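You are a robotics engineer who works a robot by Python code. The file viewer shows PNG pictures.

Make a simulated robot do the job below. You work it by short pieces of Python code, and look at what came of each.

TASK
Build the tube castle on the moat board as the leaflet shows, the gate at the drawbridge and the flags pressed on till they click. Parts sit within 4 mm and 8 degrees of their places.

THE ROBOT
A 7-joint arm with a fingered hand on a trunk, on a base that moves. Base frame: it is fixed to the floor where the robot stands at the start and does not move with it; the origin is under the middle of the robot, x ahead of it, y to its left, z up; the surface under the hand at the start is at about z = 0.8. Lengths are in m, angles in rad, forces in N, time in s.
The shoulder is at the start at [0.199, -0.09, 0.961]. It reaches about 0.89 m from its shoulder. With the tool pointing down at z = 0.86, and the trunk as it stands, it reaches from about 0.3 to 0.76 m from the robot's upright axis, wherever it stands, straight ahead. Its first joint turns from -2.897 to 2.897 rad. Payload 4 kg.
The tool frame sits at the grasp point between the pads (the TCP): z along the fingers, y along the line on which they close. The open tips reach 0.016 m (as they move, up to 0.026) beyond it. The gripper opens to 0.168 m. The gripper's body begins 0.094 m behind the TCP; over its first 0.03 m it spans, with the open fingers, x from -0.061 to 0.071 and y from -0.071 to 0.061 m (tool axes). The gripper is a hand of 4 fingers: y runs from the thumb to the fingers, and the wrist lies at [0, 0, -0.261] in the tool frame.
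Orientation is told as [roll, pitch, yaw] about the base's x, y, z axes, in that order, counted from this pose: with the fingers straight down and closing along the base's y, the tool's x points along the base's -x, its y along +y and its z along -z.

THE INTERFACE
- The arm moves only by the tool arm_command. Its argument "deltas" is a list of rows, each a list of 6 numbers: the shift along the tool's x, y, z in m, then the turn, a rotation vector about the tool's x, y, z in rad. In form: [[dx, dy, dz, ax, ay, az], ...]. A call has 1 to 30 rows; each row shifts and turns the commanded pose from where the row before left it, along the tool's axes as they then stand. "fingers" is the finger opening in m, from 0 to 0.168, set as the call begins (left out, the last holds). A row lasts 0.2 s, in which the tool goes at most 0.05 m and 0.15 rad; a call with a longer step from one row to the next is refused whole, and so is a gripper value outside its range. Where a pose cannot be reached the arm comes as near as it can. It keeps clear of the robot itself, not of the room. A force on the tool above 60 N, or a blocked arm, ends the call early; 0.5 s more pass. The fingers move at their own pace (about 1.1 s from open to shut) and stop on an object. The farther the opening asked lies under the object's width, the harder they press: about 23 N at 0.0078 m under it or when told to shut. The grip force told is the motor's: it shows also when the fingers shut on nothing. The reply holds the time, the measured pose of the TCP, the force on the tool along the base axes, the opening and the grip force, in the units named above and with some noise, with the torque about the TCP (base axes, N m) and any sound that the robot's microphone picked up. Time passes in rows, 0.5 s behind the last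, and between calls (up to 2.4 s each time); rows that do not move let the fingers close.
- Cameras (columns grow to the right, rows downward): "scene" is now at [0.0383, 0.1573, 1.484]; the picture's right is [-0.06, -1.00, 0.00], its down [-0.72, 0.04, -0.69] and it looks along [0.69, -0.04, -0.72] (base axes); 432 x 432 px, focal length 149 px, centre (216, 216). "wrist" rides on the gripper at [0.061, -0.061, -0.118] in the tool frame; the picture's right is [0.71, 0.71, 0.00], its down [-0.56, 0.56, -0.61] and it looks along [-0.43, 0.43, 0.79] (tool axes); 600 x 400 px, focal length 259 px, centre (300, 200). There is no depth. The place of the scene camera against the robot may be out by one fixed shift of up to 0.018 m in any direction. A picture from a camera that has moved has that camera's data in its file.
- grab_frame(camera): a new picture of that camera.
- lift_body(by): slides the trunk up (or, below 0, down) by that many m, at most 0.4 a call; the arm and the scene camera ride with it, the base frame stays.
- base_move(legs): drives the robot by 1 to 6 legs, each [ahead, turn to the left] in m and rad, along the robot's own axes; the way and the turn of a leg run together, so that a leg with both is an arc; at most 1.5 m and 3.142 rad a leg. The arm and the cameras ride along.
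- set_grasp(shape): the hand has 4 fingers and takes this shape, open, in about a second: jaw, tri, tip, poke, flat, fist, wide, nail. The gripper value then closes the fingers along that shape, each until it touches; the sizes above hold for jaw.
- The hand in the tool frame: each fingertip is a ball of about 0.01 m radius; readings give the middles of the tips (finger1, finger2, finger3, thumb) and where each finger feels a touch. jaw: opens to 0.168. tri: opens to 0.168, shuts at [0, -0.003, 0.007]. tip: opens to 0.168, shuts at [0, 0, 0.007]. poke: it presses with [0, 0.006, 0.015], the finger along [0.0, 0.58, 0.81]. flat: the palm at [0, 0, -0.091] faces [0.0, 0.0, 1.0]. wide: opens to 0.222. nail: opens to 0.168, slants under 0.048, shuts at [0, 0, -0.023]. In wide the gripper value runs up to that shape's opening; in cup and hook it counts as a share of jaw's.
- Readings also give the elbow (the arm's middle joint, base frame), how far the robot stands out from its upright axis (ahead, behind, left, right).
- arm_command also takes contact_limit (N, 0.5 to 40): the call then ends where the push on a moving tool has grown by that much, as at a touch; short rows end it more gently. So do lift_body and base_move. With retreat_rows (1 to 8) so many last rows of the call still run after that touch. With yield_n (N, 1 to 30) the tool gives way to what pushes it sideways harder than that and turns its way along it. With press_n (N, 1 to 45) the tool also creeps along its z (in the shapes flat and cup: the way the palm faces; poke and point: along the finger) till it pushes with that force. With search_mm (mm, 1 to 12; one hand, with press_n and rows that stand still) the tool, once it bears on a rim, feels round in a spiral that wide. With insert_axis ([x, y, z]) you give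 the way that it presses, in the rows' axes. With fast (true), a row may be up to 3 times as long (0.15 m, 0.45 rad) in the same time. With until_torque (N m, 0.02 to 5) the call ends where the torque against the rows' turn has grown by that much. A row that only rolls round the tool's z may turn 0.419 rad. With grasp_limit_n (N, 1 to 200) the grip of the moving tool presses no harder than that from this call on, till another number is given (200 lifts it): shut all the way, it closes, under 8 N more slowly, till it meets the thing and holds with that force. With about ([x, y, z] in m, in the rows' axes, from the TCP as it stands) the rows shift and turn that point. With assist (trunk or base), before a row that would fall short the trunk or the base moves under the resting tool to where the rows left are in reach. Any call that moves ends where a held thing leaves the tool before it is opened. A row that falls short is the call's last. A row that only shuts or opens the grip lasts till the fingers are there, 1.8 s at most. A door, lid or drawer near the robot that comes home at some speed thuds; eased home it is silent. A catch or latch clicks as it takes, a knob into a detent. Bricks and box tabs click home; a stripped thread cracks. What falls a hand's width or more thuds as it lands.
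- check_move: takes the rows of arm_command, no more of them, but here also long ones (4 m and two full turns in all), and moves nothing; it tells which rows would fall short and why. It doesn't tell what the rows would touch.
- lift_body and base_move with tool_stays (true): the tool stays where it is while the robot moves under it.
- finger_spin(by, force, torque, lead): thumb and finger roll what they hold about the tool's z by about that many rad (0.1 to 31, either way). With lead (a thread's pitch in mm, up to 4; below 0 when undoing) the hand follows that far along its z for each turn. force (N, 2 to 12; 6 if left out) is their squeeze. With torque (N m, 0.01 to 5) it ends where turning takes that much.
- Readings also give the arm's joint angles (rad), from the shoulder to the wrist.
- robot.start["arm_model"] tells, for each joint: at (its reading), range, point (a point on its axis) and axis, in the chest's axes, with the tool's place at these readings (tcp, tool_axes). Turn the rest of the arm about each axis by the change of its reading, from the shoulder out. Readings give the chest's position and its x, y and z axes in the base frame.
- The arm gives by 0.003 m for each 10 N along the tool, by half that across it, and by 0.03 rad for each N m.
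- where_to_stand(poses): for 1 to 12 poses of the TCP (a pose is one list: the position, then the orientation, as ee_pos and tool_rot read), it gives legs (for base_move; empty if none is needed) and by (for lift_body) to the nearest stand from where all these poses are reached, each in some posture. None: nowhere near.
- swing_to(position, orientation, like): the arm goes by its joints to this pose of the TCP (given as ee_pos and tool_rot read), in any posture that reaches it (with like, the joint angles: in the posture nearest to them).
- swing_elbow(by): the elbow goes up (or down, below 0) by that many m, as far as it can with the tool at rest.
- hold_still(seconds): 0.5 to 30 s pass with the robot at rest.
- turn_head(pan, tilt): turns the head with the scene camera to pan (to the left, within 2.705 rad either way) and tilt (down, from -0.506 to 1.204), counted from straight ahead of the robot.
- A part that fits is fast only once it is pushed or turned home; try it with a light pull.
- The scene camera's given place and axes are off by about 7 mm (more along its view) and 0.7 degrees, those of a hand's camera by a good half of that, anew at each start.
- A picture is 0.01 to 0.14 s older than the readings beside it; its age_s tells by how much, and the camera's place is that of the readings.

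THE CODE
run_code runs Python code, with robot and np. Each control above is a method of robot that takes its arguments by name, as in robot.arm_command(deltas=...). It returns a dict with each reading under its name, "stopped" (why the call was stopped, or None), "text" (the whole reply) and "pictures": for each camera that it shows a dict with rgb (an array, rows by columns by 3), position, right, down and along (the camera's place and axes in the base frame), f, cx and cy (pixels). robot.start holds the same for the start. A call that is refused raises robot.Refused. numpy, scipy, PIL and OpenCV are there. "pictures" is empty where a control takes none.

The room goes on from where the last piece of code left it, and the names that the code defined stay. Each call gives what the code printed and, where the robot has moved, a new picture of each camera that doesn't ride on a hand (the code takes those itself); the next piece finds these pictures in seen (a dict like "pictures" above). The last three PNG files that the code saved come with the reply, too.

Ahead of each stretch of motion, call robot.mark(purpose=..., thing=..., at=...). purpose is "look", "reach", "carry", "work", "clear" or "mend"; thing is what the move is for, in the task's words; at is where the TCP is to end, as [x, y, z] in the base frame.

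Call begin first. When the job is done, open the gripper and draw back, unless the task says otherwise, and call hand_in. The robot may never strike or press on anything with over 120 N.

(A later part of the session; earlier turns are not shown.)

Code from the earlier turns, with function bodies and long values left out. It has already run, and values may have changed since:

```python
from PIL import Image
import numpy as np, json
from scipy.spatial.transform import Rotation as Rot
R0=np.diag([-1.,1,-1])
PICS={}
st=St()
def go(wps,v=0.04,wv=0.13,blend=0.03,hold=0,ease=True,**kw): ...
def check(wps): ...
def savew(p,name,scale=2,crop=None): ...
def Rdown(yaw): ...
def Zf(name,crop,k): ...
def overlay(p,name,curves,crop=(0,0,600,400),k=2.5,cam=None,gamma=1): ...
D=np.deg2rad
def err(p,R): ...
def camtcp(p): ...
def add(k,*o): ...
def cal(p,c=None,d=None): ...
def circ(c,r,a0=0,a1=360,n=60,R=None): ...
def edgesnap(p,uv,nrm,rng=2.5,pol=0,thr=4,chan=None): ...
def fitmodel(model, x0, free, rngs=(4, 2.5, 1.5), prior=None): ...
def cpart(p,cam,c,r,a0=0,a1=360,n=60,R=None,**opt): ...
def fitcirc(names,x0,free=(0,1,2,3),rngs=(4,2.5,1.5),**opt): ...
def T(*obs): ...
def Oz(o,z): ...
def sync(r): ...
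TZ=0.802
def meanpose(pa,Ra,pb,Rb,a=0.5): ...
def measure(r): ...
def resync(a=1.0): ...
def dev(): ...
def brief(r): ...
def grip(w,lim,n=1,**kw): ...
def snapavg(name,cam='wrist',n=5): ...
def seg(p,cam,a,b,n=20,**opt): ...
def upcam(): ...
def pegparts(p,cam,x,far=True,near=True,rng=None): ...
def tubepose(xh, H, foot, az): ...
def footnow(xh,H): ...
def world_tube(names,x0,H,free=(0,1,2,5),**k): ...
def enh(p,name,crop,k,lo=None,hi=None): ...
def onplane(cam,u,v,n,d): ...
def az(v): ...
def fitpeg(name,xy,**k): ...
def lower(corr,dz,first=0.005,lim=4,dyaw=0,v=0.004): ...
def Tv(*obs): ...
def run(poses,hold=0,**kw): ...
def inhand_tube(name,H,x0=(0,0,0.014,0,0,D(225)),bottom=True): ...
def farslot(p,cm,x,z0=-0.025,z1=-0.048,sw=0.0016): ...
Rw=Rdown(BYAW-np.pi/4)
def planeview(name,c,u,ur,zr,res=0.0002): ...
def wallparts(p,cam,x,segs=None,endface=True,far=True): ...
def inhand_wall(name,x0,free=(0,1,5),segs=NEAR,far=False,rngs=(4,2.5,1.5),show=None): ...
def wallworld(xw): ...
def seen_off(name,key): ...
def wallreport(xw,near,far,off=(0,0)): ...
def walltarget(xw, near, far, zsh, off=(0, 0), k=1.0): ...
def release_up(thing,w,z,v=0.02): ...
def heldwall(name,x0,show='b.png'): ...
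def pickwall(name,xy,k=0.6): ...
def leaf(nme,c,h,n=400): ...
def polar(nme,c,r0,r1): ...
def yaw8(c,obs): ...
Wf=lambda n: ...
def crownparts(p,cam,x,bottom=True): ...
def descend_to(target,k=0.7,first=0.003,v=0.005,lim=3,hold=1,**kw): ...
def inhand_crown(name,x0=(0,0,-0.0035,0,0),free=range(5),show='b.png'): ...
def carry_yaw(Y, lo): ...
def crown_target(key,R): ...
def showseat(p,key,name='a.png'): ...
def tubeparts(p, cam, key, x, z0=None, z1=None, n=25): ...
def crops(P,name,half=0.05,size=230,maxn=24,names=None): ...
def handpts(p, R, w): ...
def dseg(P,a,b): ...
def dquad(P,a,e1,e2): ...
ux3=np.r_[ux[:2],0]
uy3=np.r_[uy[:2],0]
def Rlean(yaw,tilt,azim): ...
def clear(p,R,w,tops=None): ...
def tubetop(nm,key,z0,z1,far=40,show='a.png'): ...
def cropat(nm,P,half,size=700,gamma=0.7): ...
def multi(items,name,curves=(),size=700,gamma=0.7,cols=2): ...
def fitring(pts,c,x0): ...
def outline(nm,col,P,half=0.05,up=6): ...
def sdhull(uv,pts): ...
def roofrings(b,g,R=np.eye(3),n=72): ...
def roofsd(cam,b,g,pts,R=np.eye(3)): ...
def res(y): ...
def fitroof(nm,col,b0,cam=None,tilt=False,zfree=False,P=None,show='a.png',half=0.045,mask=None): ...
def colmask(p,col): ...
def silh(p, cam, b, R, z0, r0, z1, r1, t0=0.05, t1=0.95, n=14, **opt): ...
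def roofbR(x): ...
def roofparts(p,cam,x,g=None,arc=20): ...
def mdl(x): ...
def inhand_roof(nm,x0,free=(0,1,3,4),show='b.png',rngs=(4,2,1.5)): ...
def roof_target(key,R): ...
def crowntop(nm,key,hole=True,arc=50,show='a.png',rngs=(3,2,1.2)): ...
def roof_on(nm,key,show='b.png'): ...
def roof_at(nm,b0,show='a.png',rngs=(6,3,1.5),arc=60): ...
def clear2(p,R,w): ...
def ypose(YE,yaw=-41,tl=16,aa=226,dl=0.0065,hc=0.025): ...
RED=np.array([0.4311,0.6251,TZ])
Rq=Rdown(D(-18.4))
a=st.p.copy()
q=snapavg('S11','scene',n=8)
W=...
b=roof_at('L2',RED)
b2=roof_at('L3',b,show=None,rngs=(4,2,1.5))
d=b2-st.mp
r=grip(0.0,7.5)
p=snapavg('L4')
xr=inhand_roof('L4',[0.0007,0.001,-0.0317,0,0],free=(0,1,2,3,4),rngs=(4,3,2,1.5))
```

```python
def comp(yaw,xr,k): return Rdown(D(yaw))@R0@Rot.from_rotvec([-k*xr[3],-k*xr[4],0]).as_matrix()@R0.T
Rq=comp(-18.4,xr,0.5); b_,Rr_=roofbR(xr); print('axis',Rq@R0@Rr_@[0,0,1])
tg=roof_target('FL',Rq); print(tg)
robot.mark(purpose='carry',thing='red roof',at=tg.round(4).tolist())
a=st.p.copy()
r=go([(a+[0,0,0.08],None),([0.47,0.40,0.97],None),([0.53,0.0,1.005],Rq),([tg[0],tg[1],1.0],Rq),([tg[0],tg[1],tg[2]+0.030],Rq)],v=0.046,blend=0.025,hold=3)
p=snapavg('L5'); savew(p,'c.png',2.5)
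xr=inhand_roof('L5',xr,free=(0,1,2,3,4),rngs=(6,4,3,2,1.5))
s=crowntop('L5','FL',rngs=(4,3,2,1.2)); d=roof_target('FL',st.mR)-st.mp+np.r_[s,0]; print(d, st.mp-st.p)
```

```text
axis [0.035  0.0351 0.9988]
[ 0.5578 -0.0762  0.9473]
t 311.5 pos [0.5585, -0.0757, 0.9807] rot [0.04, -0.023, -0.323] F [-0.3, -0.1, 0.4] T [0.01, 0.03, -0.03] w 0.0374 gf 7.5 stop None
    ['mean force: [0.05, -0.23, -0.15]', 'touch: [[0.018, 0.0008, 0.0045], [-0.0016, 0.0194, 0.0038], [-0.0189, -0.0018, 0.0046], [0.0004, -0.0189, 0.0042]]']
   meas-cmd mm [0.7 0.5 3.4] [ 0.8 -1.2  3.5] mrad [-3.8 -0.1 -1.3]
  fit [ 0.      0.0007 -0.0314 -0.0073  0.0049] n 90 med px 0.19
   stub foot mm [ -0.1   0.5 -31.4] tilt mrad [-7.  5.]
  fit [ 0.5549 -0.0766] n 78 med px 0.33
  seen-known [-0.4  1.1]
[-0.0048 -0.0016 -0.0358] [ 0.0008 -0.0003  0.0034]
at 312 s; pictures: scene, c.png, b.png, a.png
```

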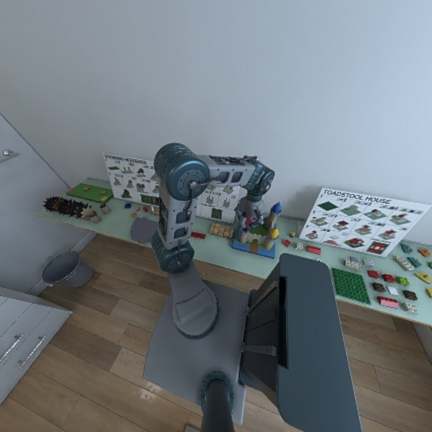

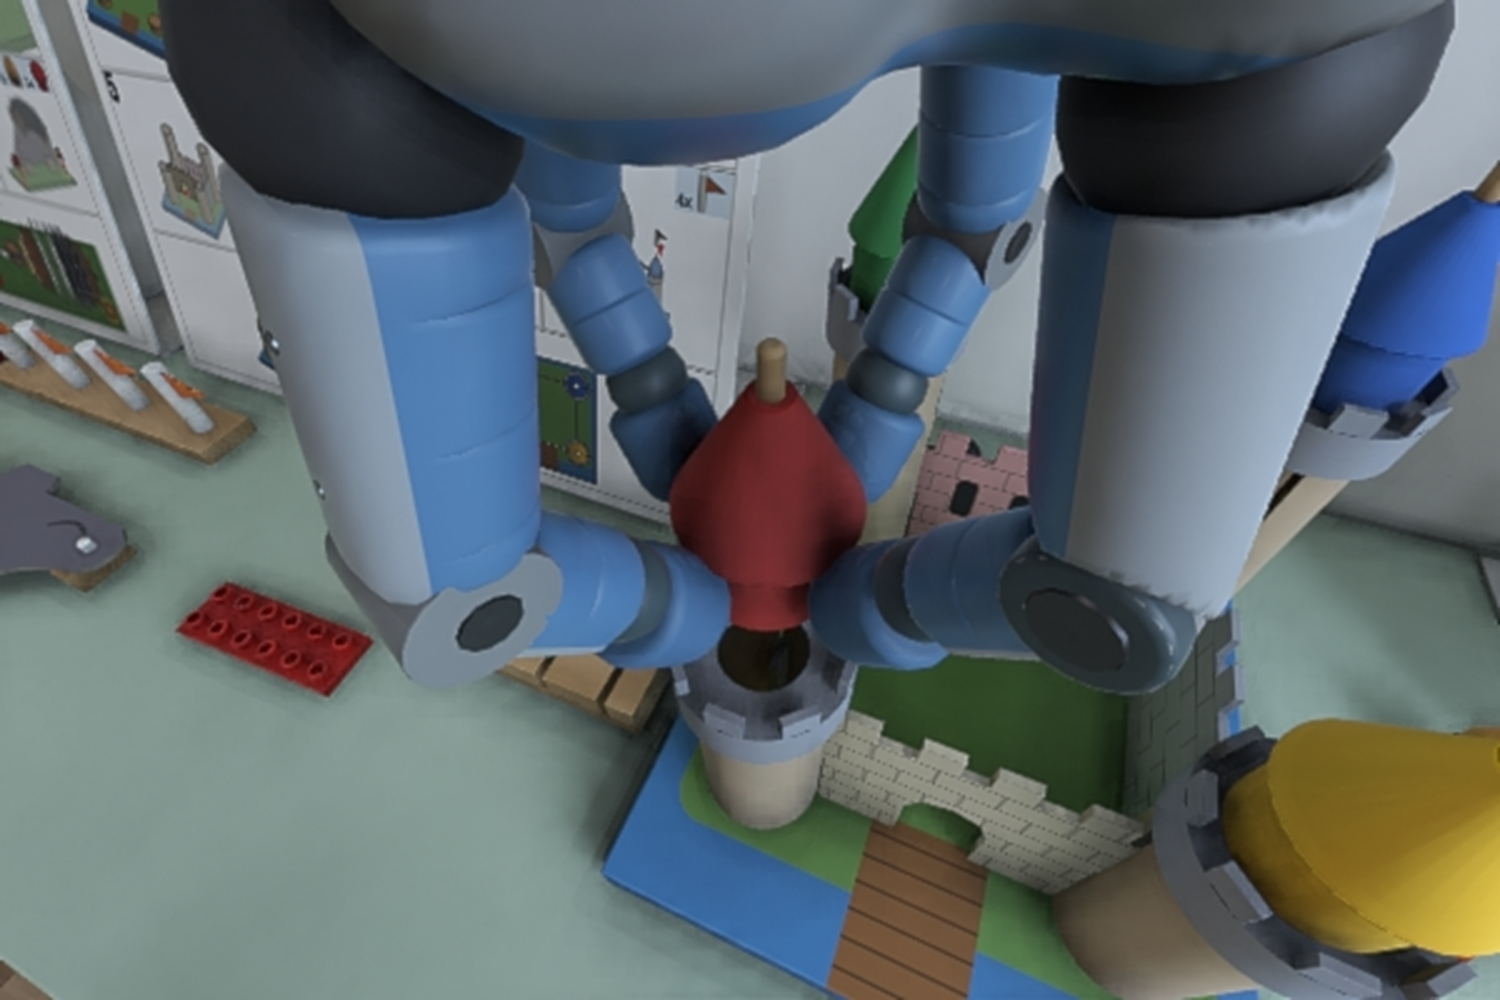

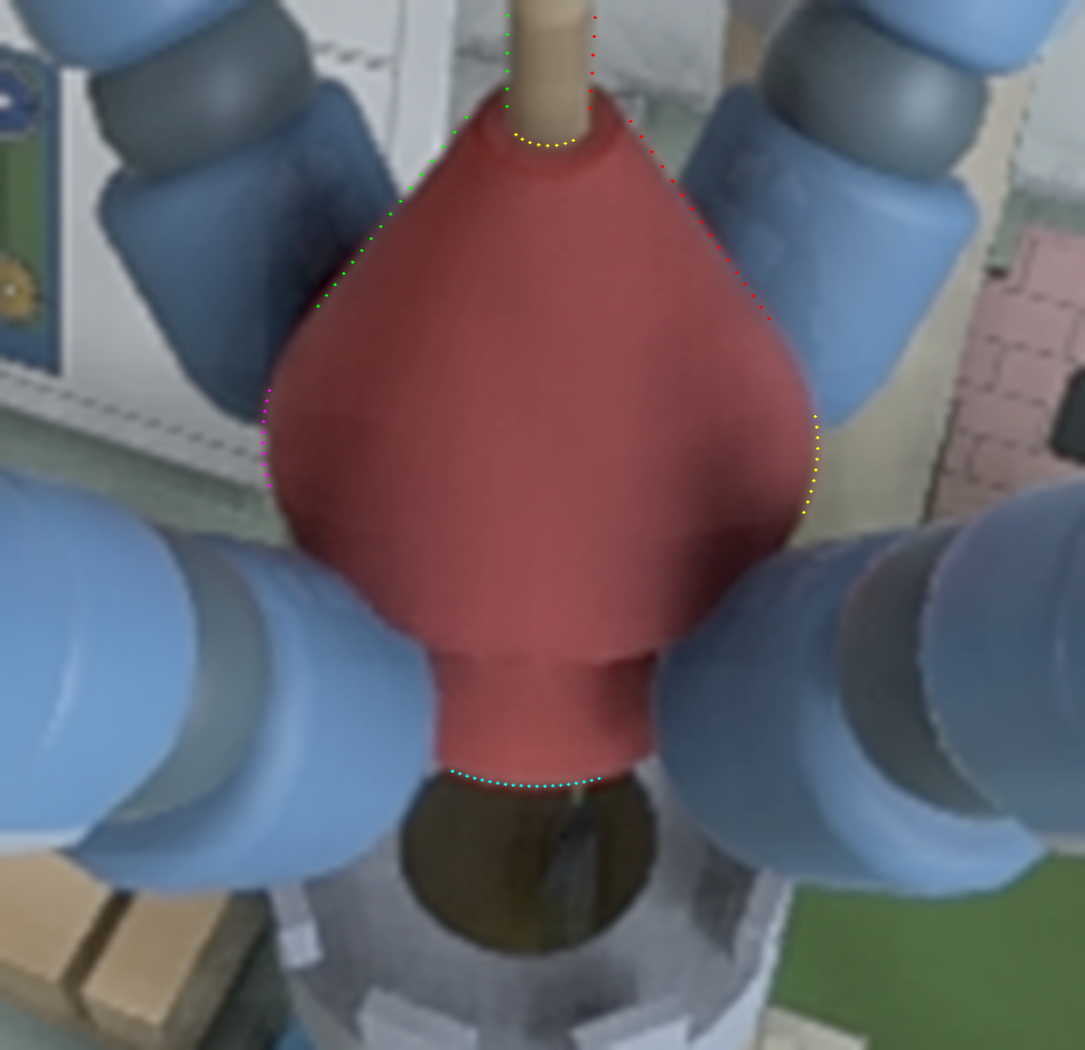

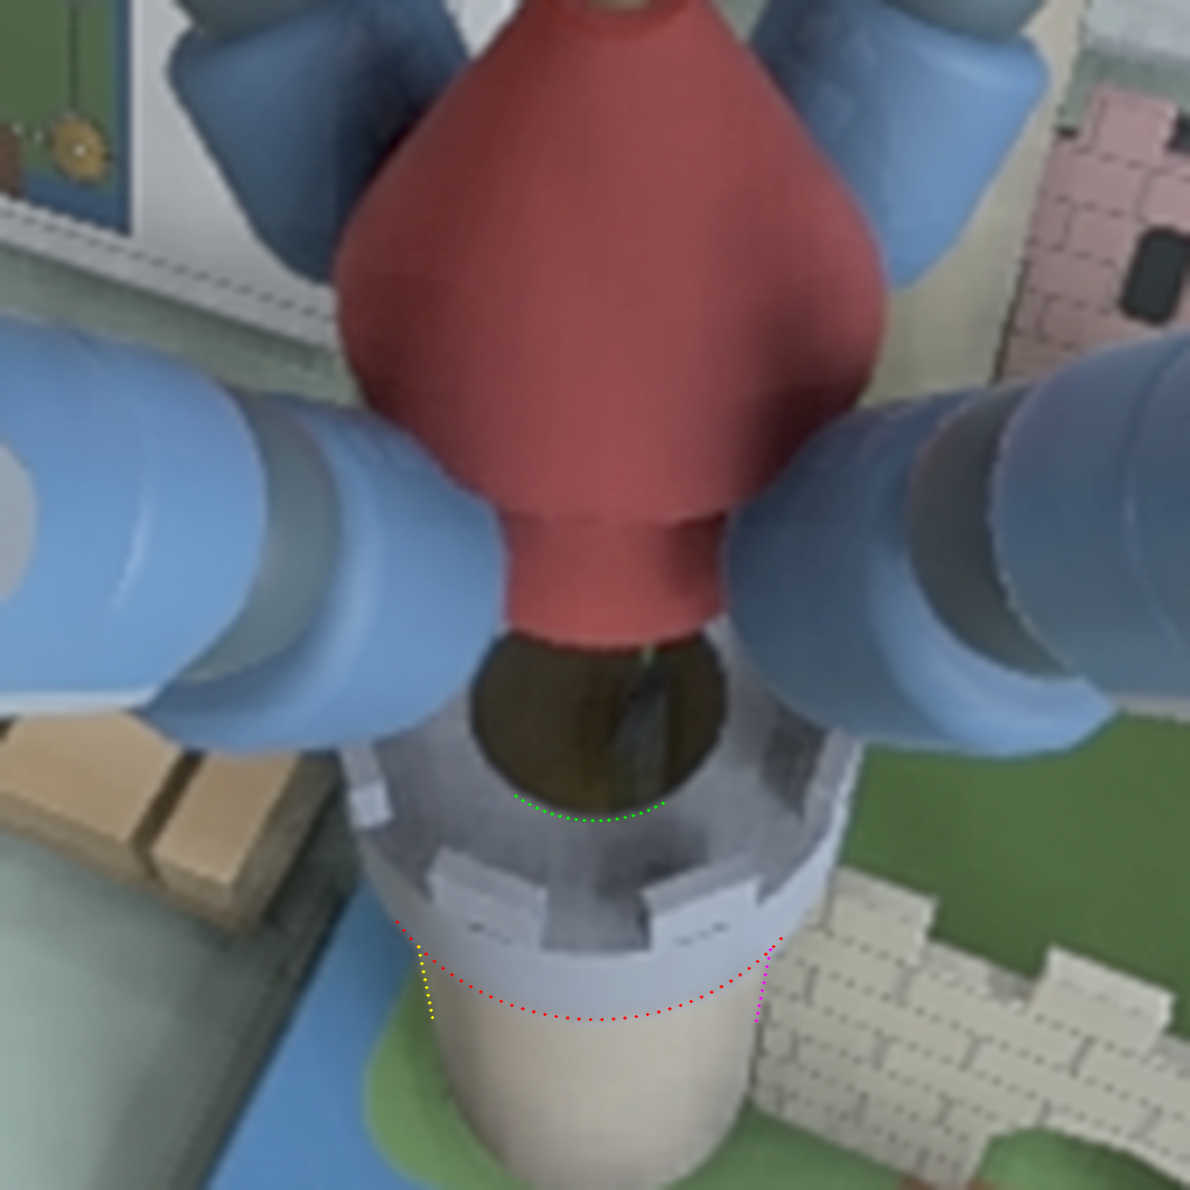

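```python
Rq=Rdown(D(-18.4)); tg=roof_target('FL',Rq)+np.r_[s,0]+[0.0004,0.0002,0]; e=(st.mp-st.p)*[0.5,0.5,0.7]
r=go([(tg-e+[0,0,0.026],Rq),(tg-e+[0,0,0.016],Rq)],v=0.006,blend=0,ease=False,contact_limit=3)
p=snapavg('L6'); xr=inhand_roof('L6',xr,free=(0,1,2,3,4),rngs=(2,1.5),show=None)
s=crowntop('L6','FL',hole=False,arc=35,rngs=(4,3,2,1.2)); d=roof_target('FL',st.mR)-st.mp+np.r_[s,0]; print(d, st.mp-st.p)
```

```text
t 312.8 pos [0.5552, -0.0781, 0.9603] rot [0.003, -0.002, -0.321] F [1.2, 0.8, 0.3] T [-0.01, 0.0, 0.0] w 0.0377 gf 7.7 stop None
    ['touch: [[0.0175, 0.0014, 0.0049], [-0.0007, 0.0189, 0.0038], [-0.0186, -0.0002, 0.0044], [0.0005, -0.0192, 0.0046]]']
   meas-cmd mm [ 0.3 -1.4  1.7] [-1.  -0.7  0.6] mrad [ 2.9 -3.  -1.1]
  fit [-0.0001  0.0006 -0.0311 -0.0042  0.0098] n 90 med px 0.14
   stub foot mm [ -0.4   0.5 -31.1] tilt mrad [-4. 10.]
  fit [ 0.5544 -0.0773] n 58 med px 0.14
  seen-known [-0.9  0.4]
[-0.     -0.0002 -0.0151] [-0.0003 -0.001   0.0012]
at 313 s; pictures: scene, a.png
```

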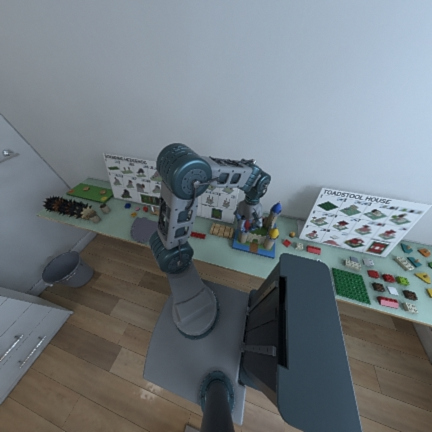

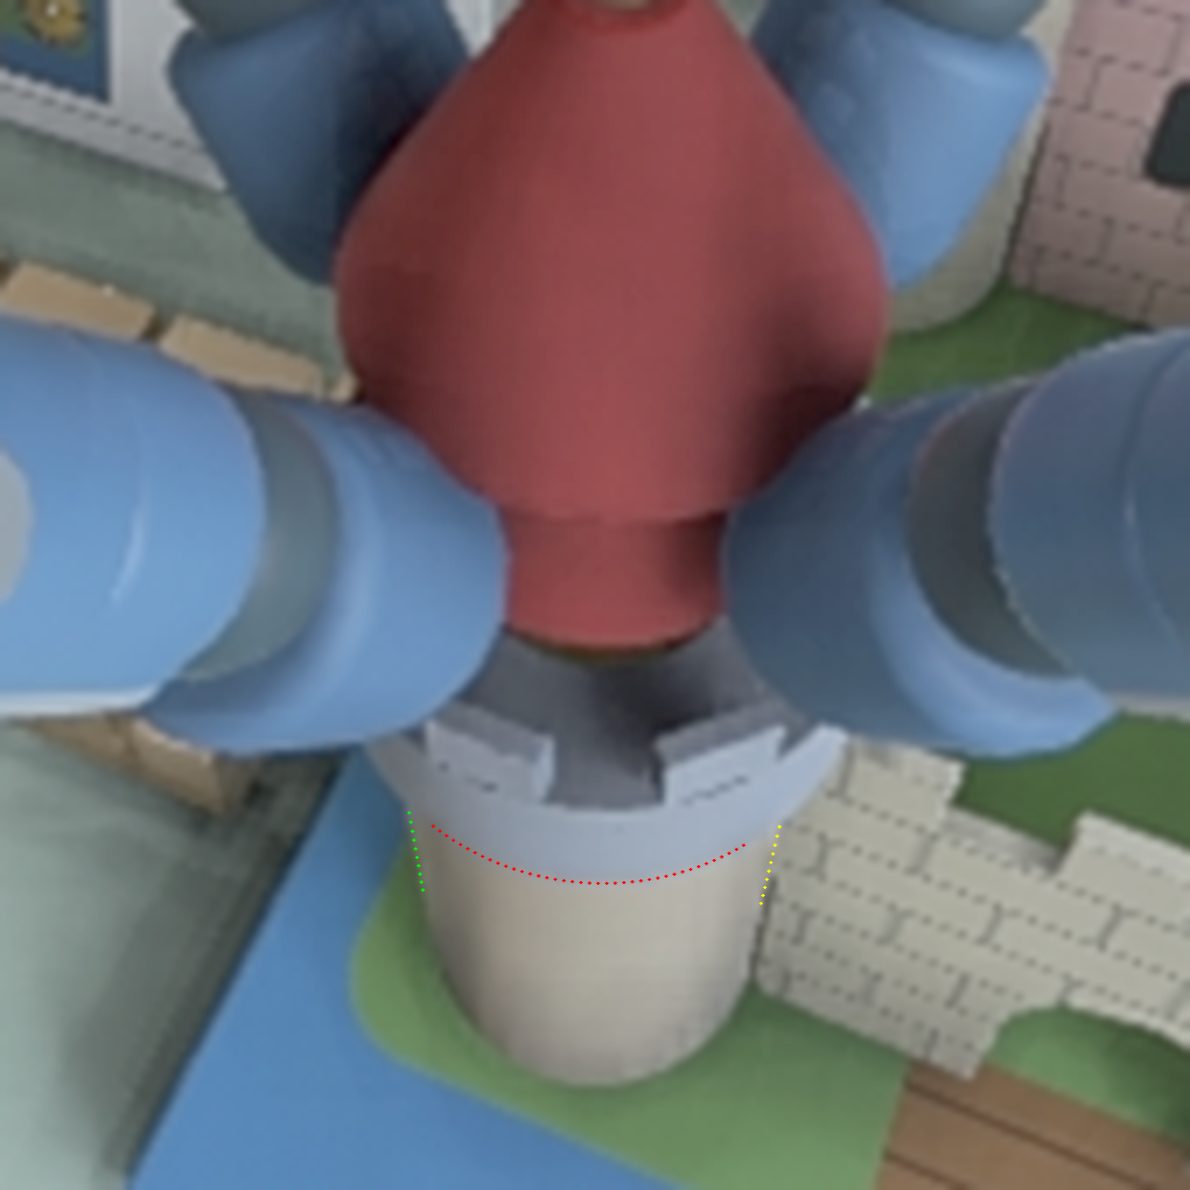

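```python
r=go([(st.p+[0.0003,0,-0.0115],None)],v=0.004,blend=0,ease=False,contact_limit=2.5)
dz=st.mp-roof_target('FL',st.mR); print(dz)
assert dz[2]<0.008
robot.mark(purpose='clear',thing='red roof',at=[0.555,-0.077,1.02])
r=run([],hold=3,fingers=0.056)
p=snapavg('L7'); xred=roof_on('L7','FL')
FLG0=[0.585,0.415,0.84]
M=multi([('L5',FLG0,0.11),('F1',FLG0,0.11),('F2',[0.5875,0.36,0.84],0.06),('L4',[0.5875,0.34,0.84],0.06)],'a.png')
```

```text
t 314.3 pos [0.5544, -0.0792, 0.9484] rot [0.003, -0.002, -0.321] F [0.2, -0.2, 0.3] T [-0.02, -0.01, 0.0] w 0.0377 gf 7.8 stop stopped in row 3: the force on the tool changed by as much as was asked; the commanded pose now lies on the row's line, as far along as the tool got
    ['touch: [[0.0173, 0.0, 0.0044], [-0.0004, 0.0187, 0.0038], [-0.0185, -0.0001, 0.007], [0.0007, -0.0186, 0.0043]]', "stopped in row 3: the force on the tool changed by as much as was asked; the commanded pose now lies on the row's line, as far along as the tool got"]
   meas-cmd mm [-0.7 -2.5 -0.3] [-0.5 -0.6  0.2] mrad [ 2.  -3.8  0.1]
[-0.0009  0.0001  0.004 ]
t 315.7 pos [0.5544, -0.0792, 0.9483] rot [0.003, -0.002, -0.321] F [-0.5, 0.9, 0.1] T [0.0, 0.02, -0.01] w 0.0567 gf 0.1 stop None
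    ['mean force: [-0.01, -0.02, 0.38]']
   meas-cmd mm [-0.7 -2.5 -0.4] [-0.5 -0.6  0.2] mrad [ 2.  -3.8  0.1]
  fit [ 0.5546 -0.0776  0.9146 -0.007  -0.0073] n 88 med px 0.22
   foot - place mm [-0.5 -0.1  1. ] tilt [-7. -7.]
at 316 s; pictures: scene, b.png, a.png
```

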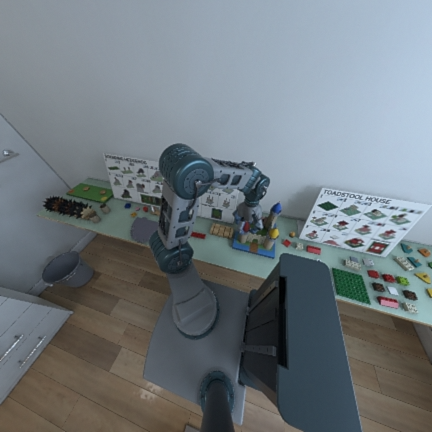

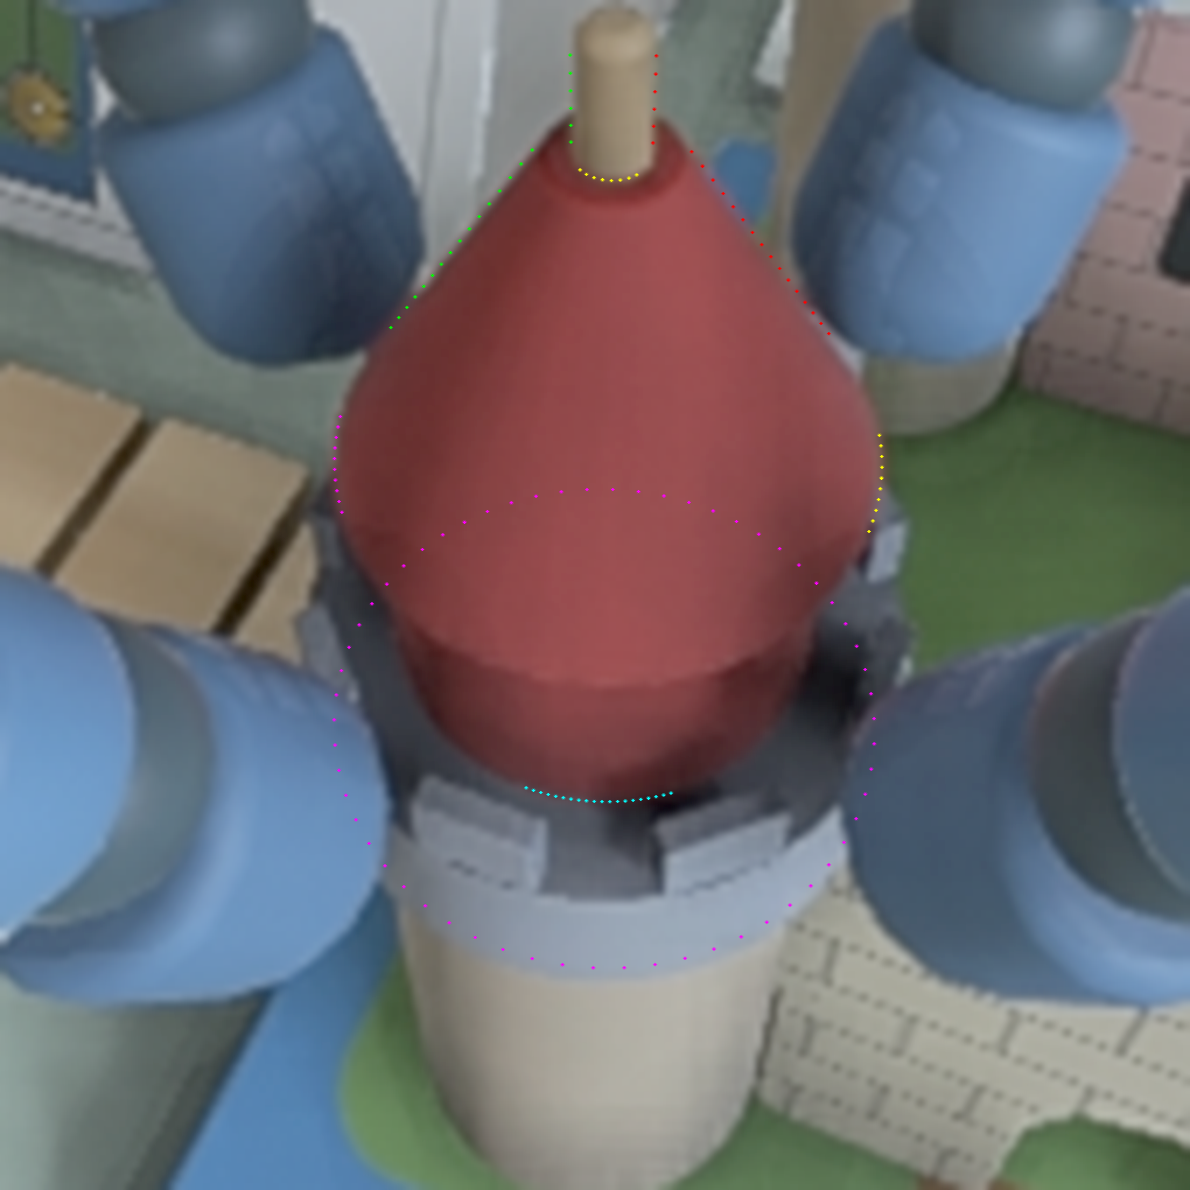

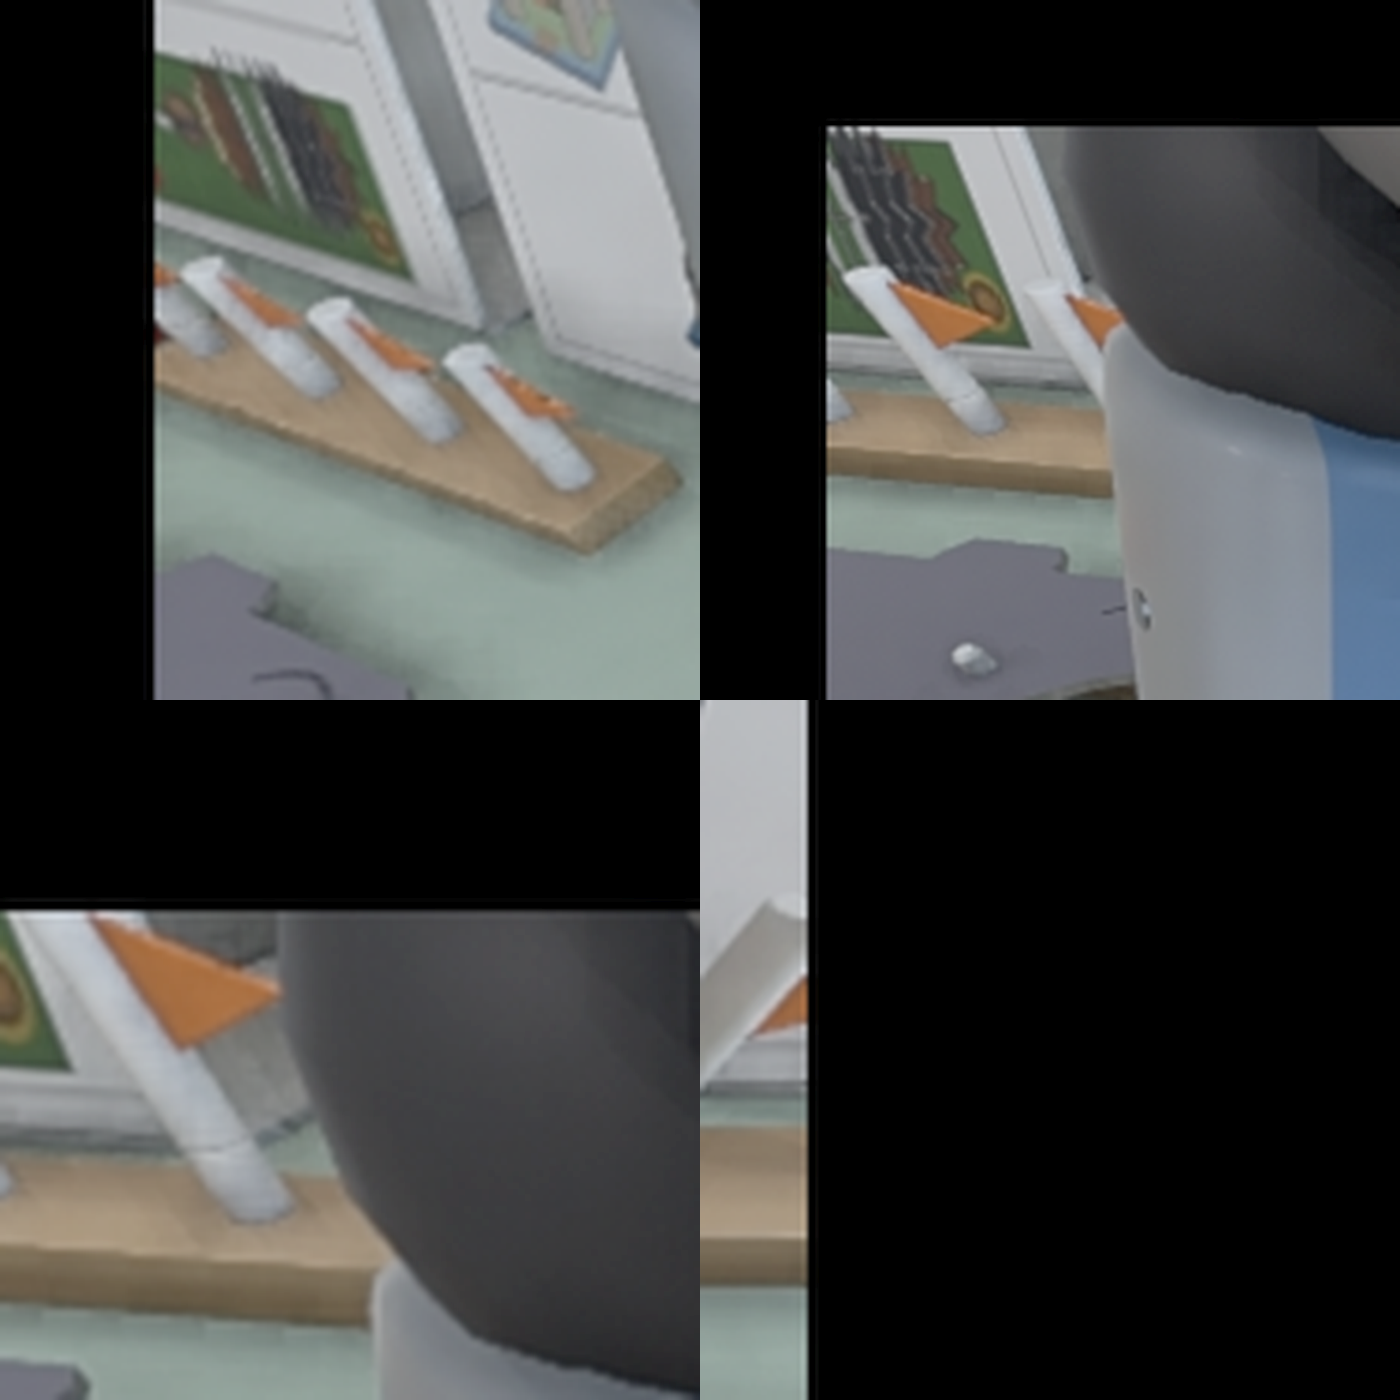

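```python
t1=Tv(M(466,354),M(1047,288),M(787,906)); t2=Tv(M(330,308),M(868,275))
b1=Tv(M(575,480),M(265,1206),Wf('L4')(1392,273)); 
t3=Oz(M(203,268),t1[2]); t4=Oz(Wf('L2')(1053,273),t1[2]); print(t3,t4)
dd=t2@ux3
for q in((893,283),(990,322),(942,347),(958,400)):
    o=M(*q); P_=onplane(cal(PICS['F1']),o[1],o[2],ux3,dd); print(round((P_-t2)@uy3,4),round(P_[2]-t2[2],4))
# leaflet close-ups of step 8 and the finished model
M2=multi([('H4',[0.665,0.045,0.885],0.04),('I1' if 0 else 'E1',[0.64,0.27,0.85],0.045),('D5',[0.655,0.06,0.83],0.05),('F1',[0.65,0.11,0.83],0.06)],'a.png',gamma=0.9)
```

```text
[0.5948 0.3914 0.8509] 17.0
[0.5941 0.4665 0.8431] 16.5
[0.5928 0.3863 0.803 ] 19.5
[0.5841 0.4762 0.8509] [0.5958 0.5155 0.8509]
0.0054 0.0082
-0.0206 -0.0019
0.0059 -0.0113
0.0168 -0.0299
at 316 s; pictures: a.png
```

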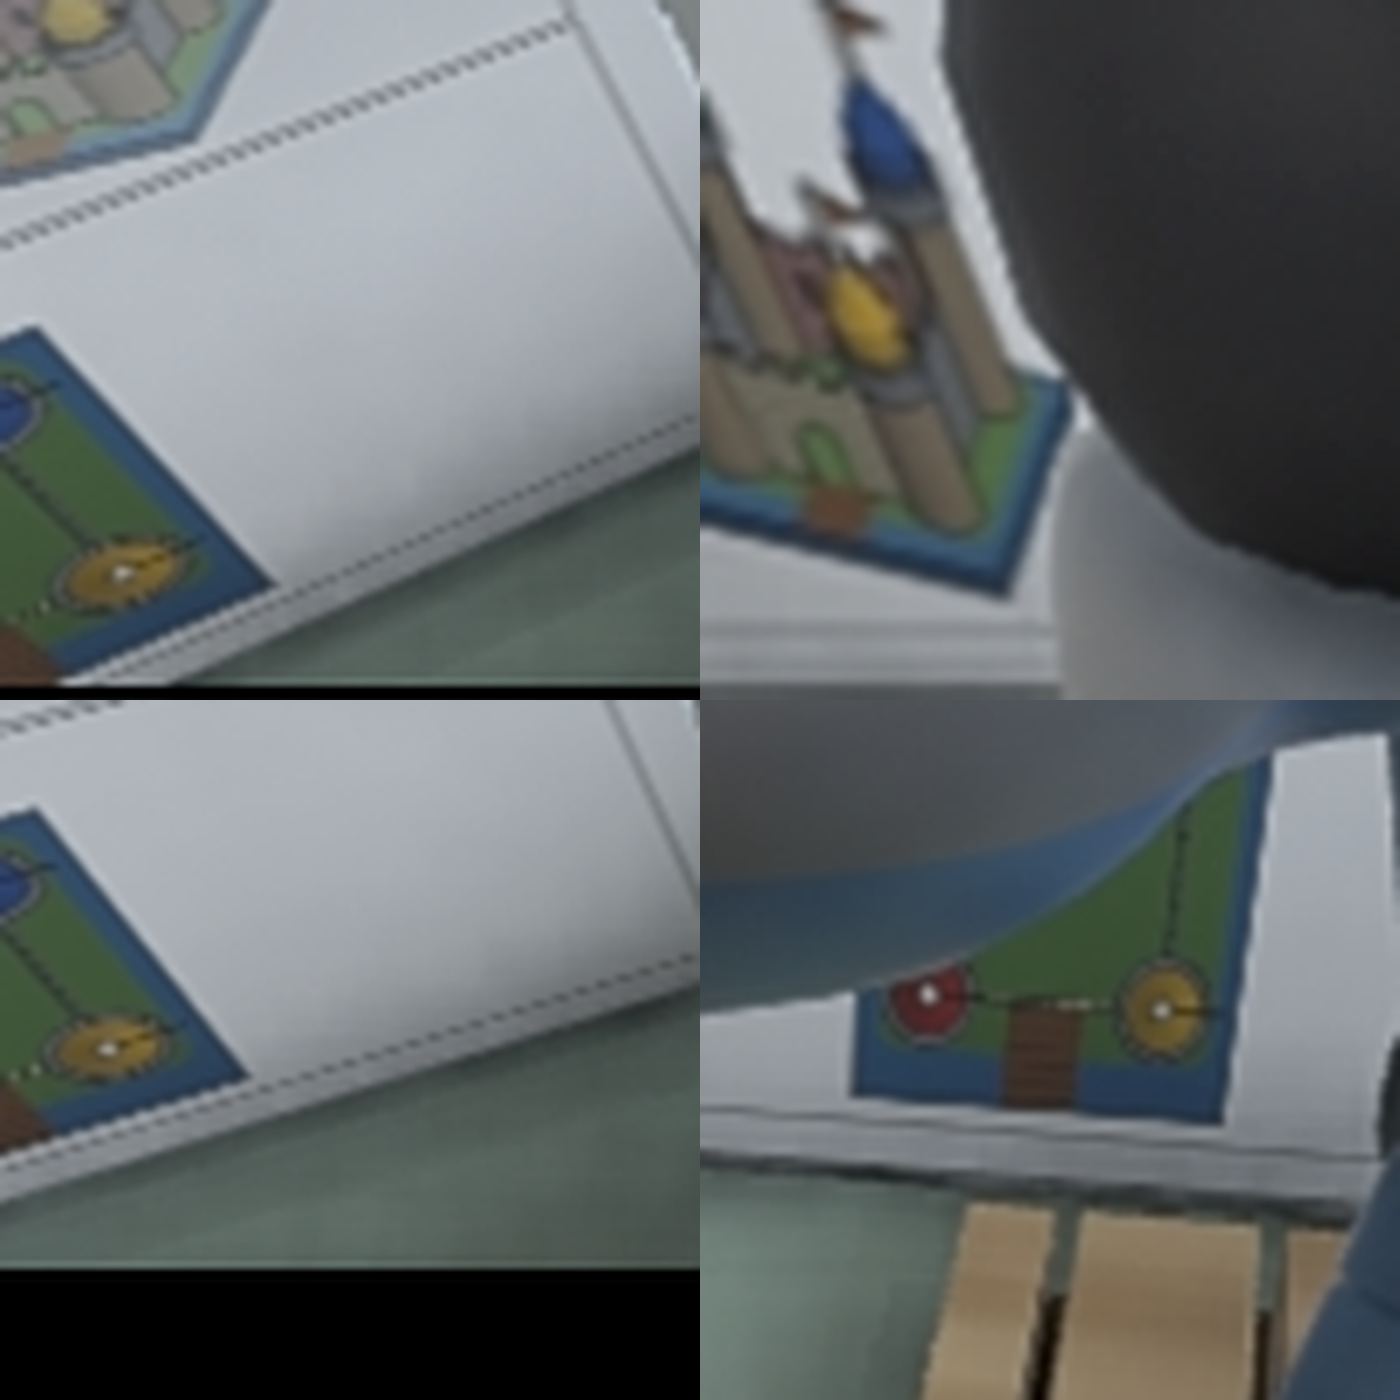

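```python
t1=Tv(M(466,354),M(787,906)); t2=Tv(M(330,308),M(1047,288)); t3=Tv(M(203,268),M(868,275))
b1=Tv(M(575,480),Wf('L4')(1392,273)); b2=Tv(M(445,432),M(265,1206)); b3=Tv(M(322,388),M(988,426))
t4=Oz(Wf('L2')(1053,273),t2[2]); print(t4)
dd=t3@ux3
for q in((893,283),(990,322),(942,347),(958,400)):
    o=M(*q); P_=onplane(cal(PICS['F1']),o[1],o[2],ux3,dd); print(round((P_-t3)@uy3,4),round(P_[2]-t3[2],4))
```

```text
[0.6038 0.3788 0.8465] 10.0
[0.5858 0.3992 0.8587] 0.1
[0.5805 0.4577 0.859 ] 0.7
[0.6024 0.374  0.7957] 7.1
[0.5845 0.3965 0.8128] 0.4
[0.58   0.4572 0.8128] 0.6
[0.5831 0.521  0.8587]
-0.0064 -0.0014
-0.0311 -0.0109
-0.0059 -0.0199
0.0044 -0.0375
at 316 s; pictures: none, as the robot has not moved
```

```python
FLG=[np.array([0.589,0.3383]),np.array([0.585,0.398]),np.array([0.5805,0.4577]),np.array([0.576,0.5175])]; FT=0.859; FB=0.8128
robot.mark(purpose='reach',thing='first flag',at=[0.589,0.338,0.853])
a=st.p.copy()
W=[(a+[0,0,0.078],None),([0.56,0.05,1.025],Rw),([FLG[0][0]-0.004,FLG[0][1],0.96],Rw),([FLG[0][0],FLG[0][1],0.892],Rw)]
r=go(W,v=0.044,blend=0.03,hold=2)
p=snapavg('M1'); savew(p,'c.png',2.5)
overlay(p,'a.png',[circ([*FLG[0],FT],0.006,n=20),circ([*FLG[0],FB],0.006,n=20),circ([*FLG[1],FT],0.006,n=20),circ([*FLG[1],FB],0.006,n=20)],crop=(240,100,400,220),k=8,gamma=0.8)
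```

```text
t 319.2 pos [0.5893, 0.3407, 0.8904] rot [-0.003, -0.003, -0.713] F [-0.1, -0.4, -0.4] T [-0.02, -0.03, -0.03] w 0.0576 gf 0.2 stop None
    ['mean force: [0.26, 0.63, -0.78]']
   meas-cmd mm [ 0.3  2.4 -1.6] [ 0.4  1.6 -2.3] mrad [-4.8 -0.   1.4]
at 319 s; pictures: scene, c.png, a.png
```

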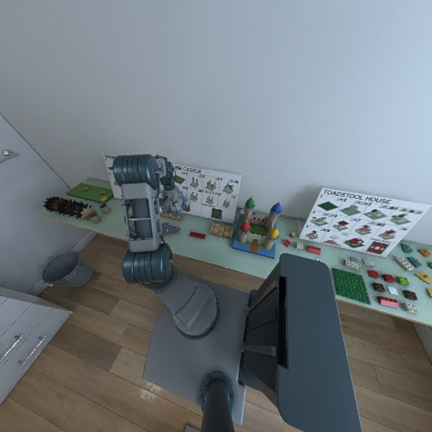

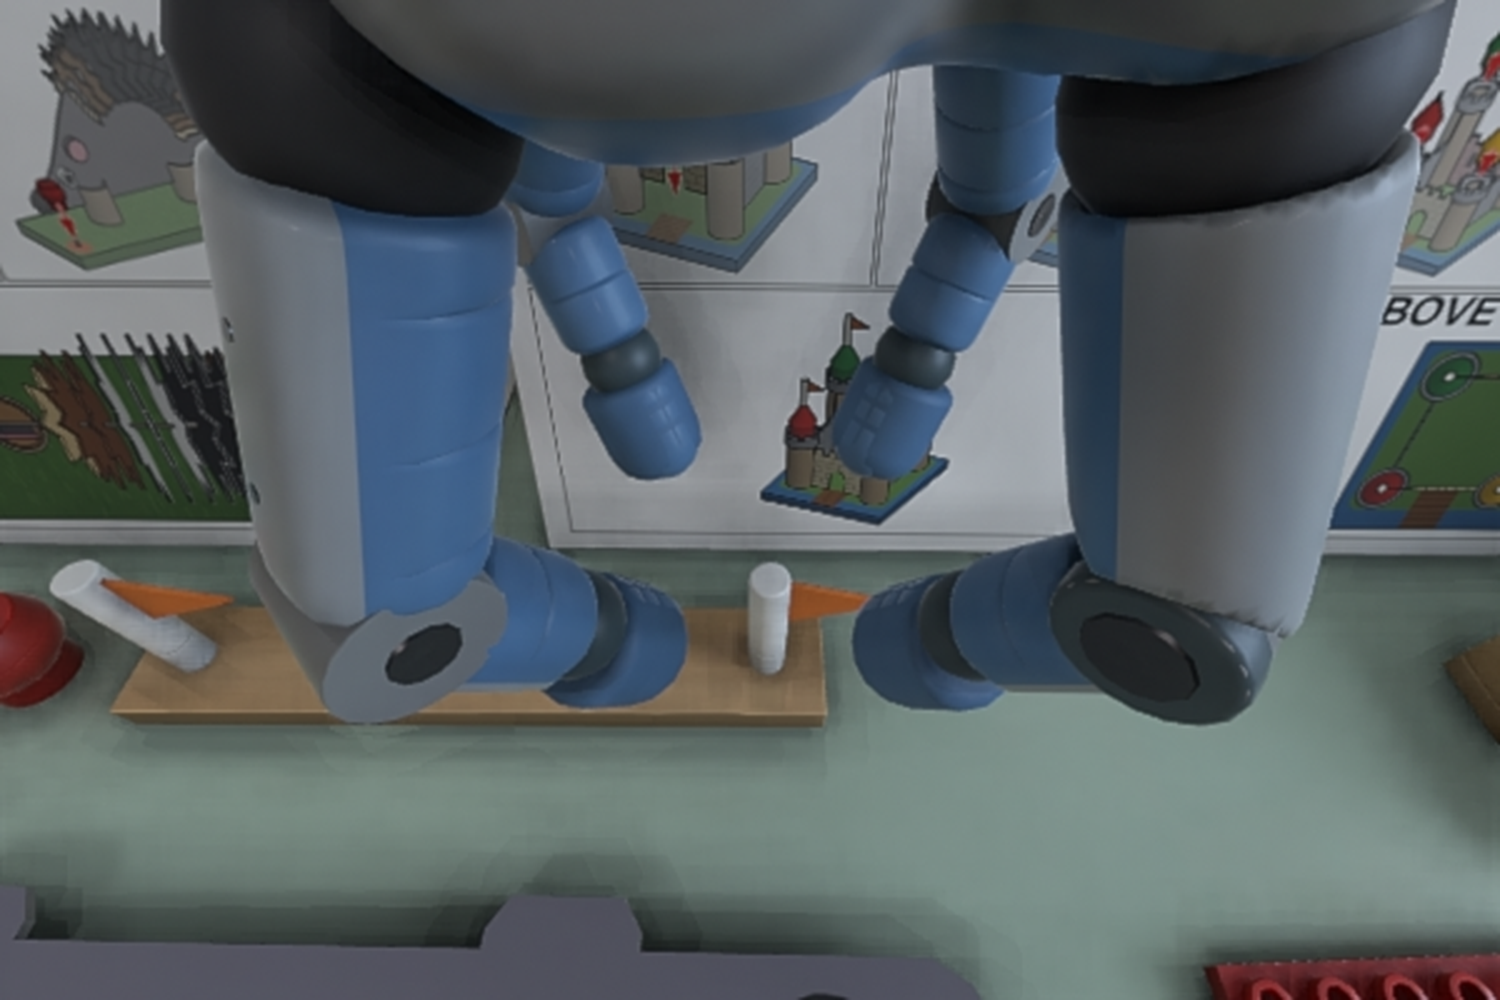

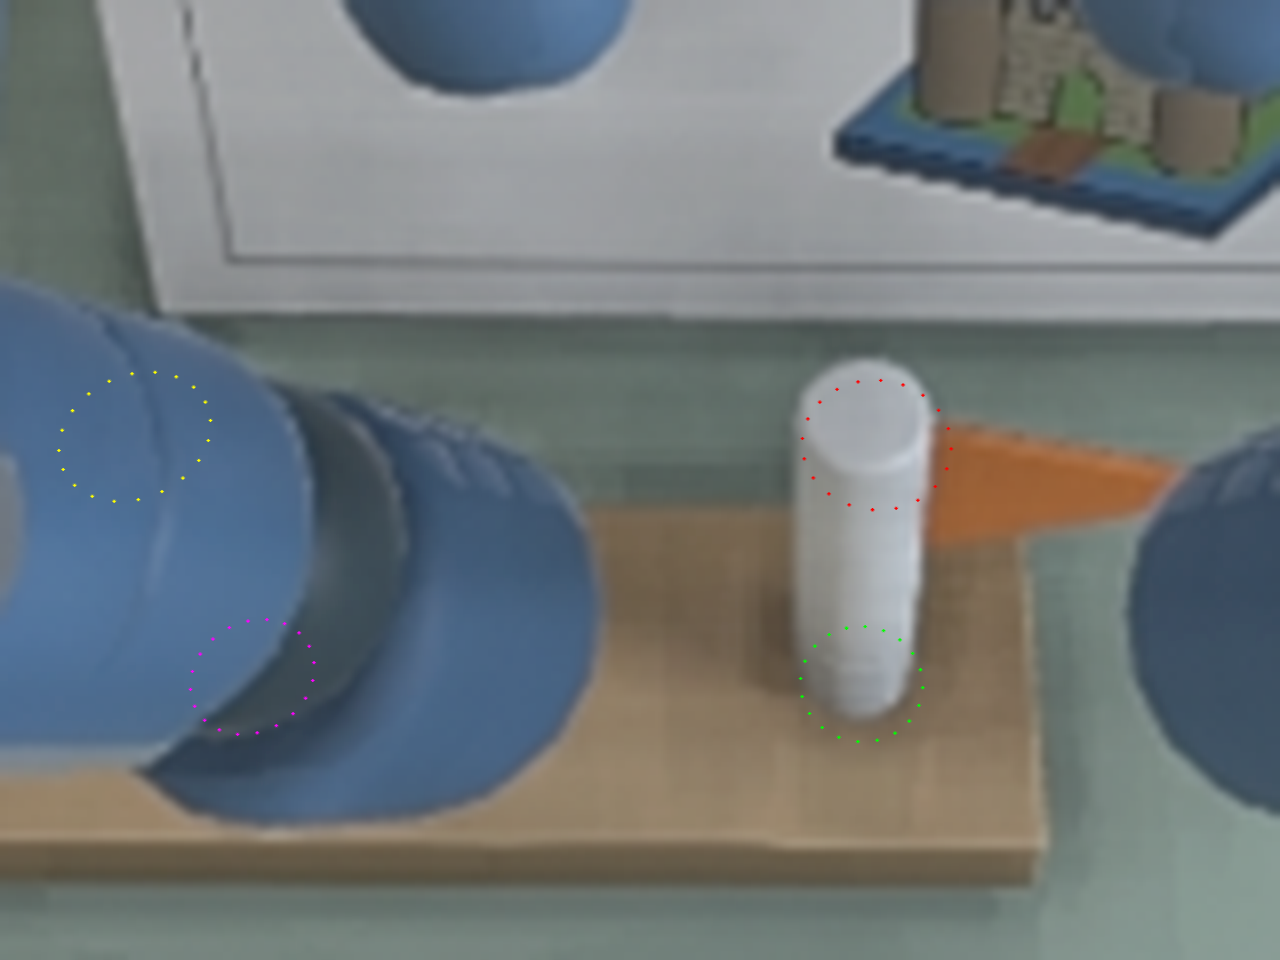

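```python
Z=Zf('M1',(240,100,400,220),8)
t1=Tv(Z(866,414),M(466,354)); t4=Tv(Wf('M1')(77,577),Wf('L2')(1053,273))
FG=dict(L=0.0465,r=0.0054,rb=0.005)
def flagbR(x,hg=0.035):
    R=Rot.from_rotvec([x[3],x[4],0]).as_matrix(); return np.array(x[:3])+[0,0,hg]-R@[0,0,hg],R
def flagparts(p,cam,x,g=None,side=(0.012,0.044),foot=60,top=(-180,180),right=None):
    g=g or FG; b,R=flagbR(x); c=R.T@(cam['position']-b); a=np.rad2deg(np.arctan2(c[1],c[0])); o=[]
    if side:
        s=silh(p,cam,b,R,side[0],g['r'],side[1],g['r'],0,1,16,thr=5); o+=s
    if top: o.append(cpart(p,cam,b+R@[0,0,g['L']],g['r'],a+180-95,a+180+95,24,R=R,thr=5))
    if foot: o.append(cpart(p,cam,b,g['rb'],a-foot,a+foot,14,R=R,thr=4))
    return o
p=PICS['M1']; c_=cal(p)
def mdl(x): return flagparts(p,c_,[x[0],x[1],FB,0,0],dict(L=x[2],r=x[3],rb=x[4]))
x,_=fitmodel(mdl,[t1[0],t1[1],t1[2]-FB,0.0054,0.005],(0,1,2,3,4),rngs=(3,2,1.2))
overlay(p,'a.png',[q[2] for q in mdl(x)],crop=(262,120,322,185),k=16,gamma=0.8)
savew(PICS['M1'],'b.png',12,crop=(490,120,590,185))
```

```text
[0.5905 0.3393 0.8595] 1.1
[0.5797 0.5214 0.859 ] 2.4
  fit [0.5915 0.3394 0.0457 0.0056 0.006 ] n 68 med px 0.14
at 319 s; pictures: a.png, b.png
```

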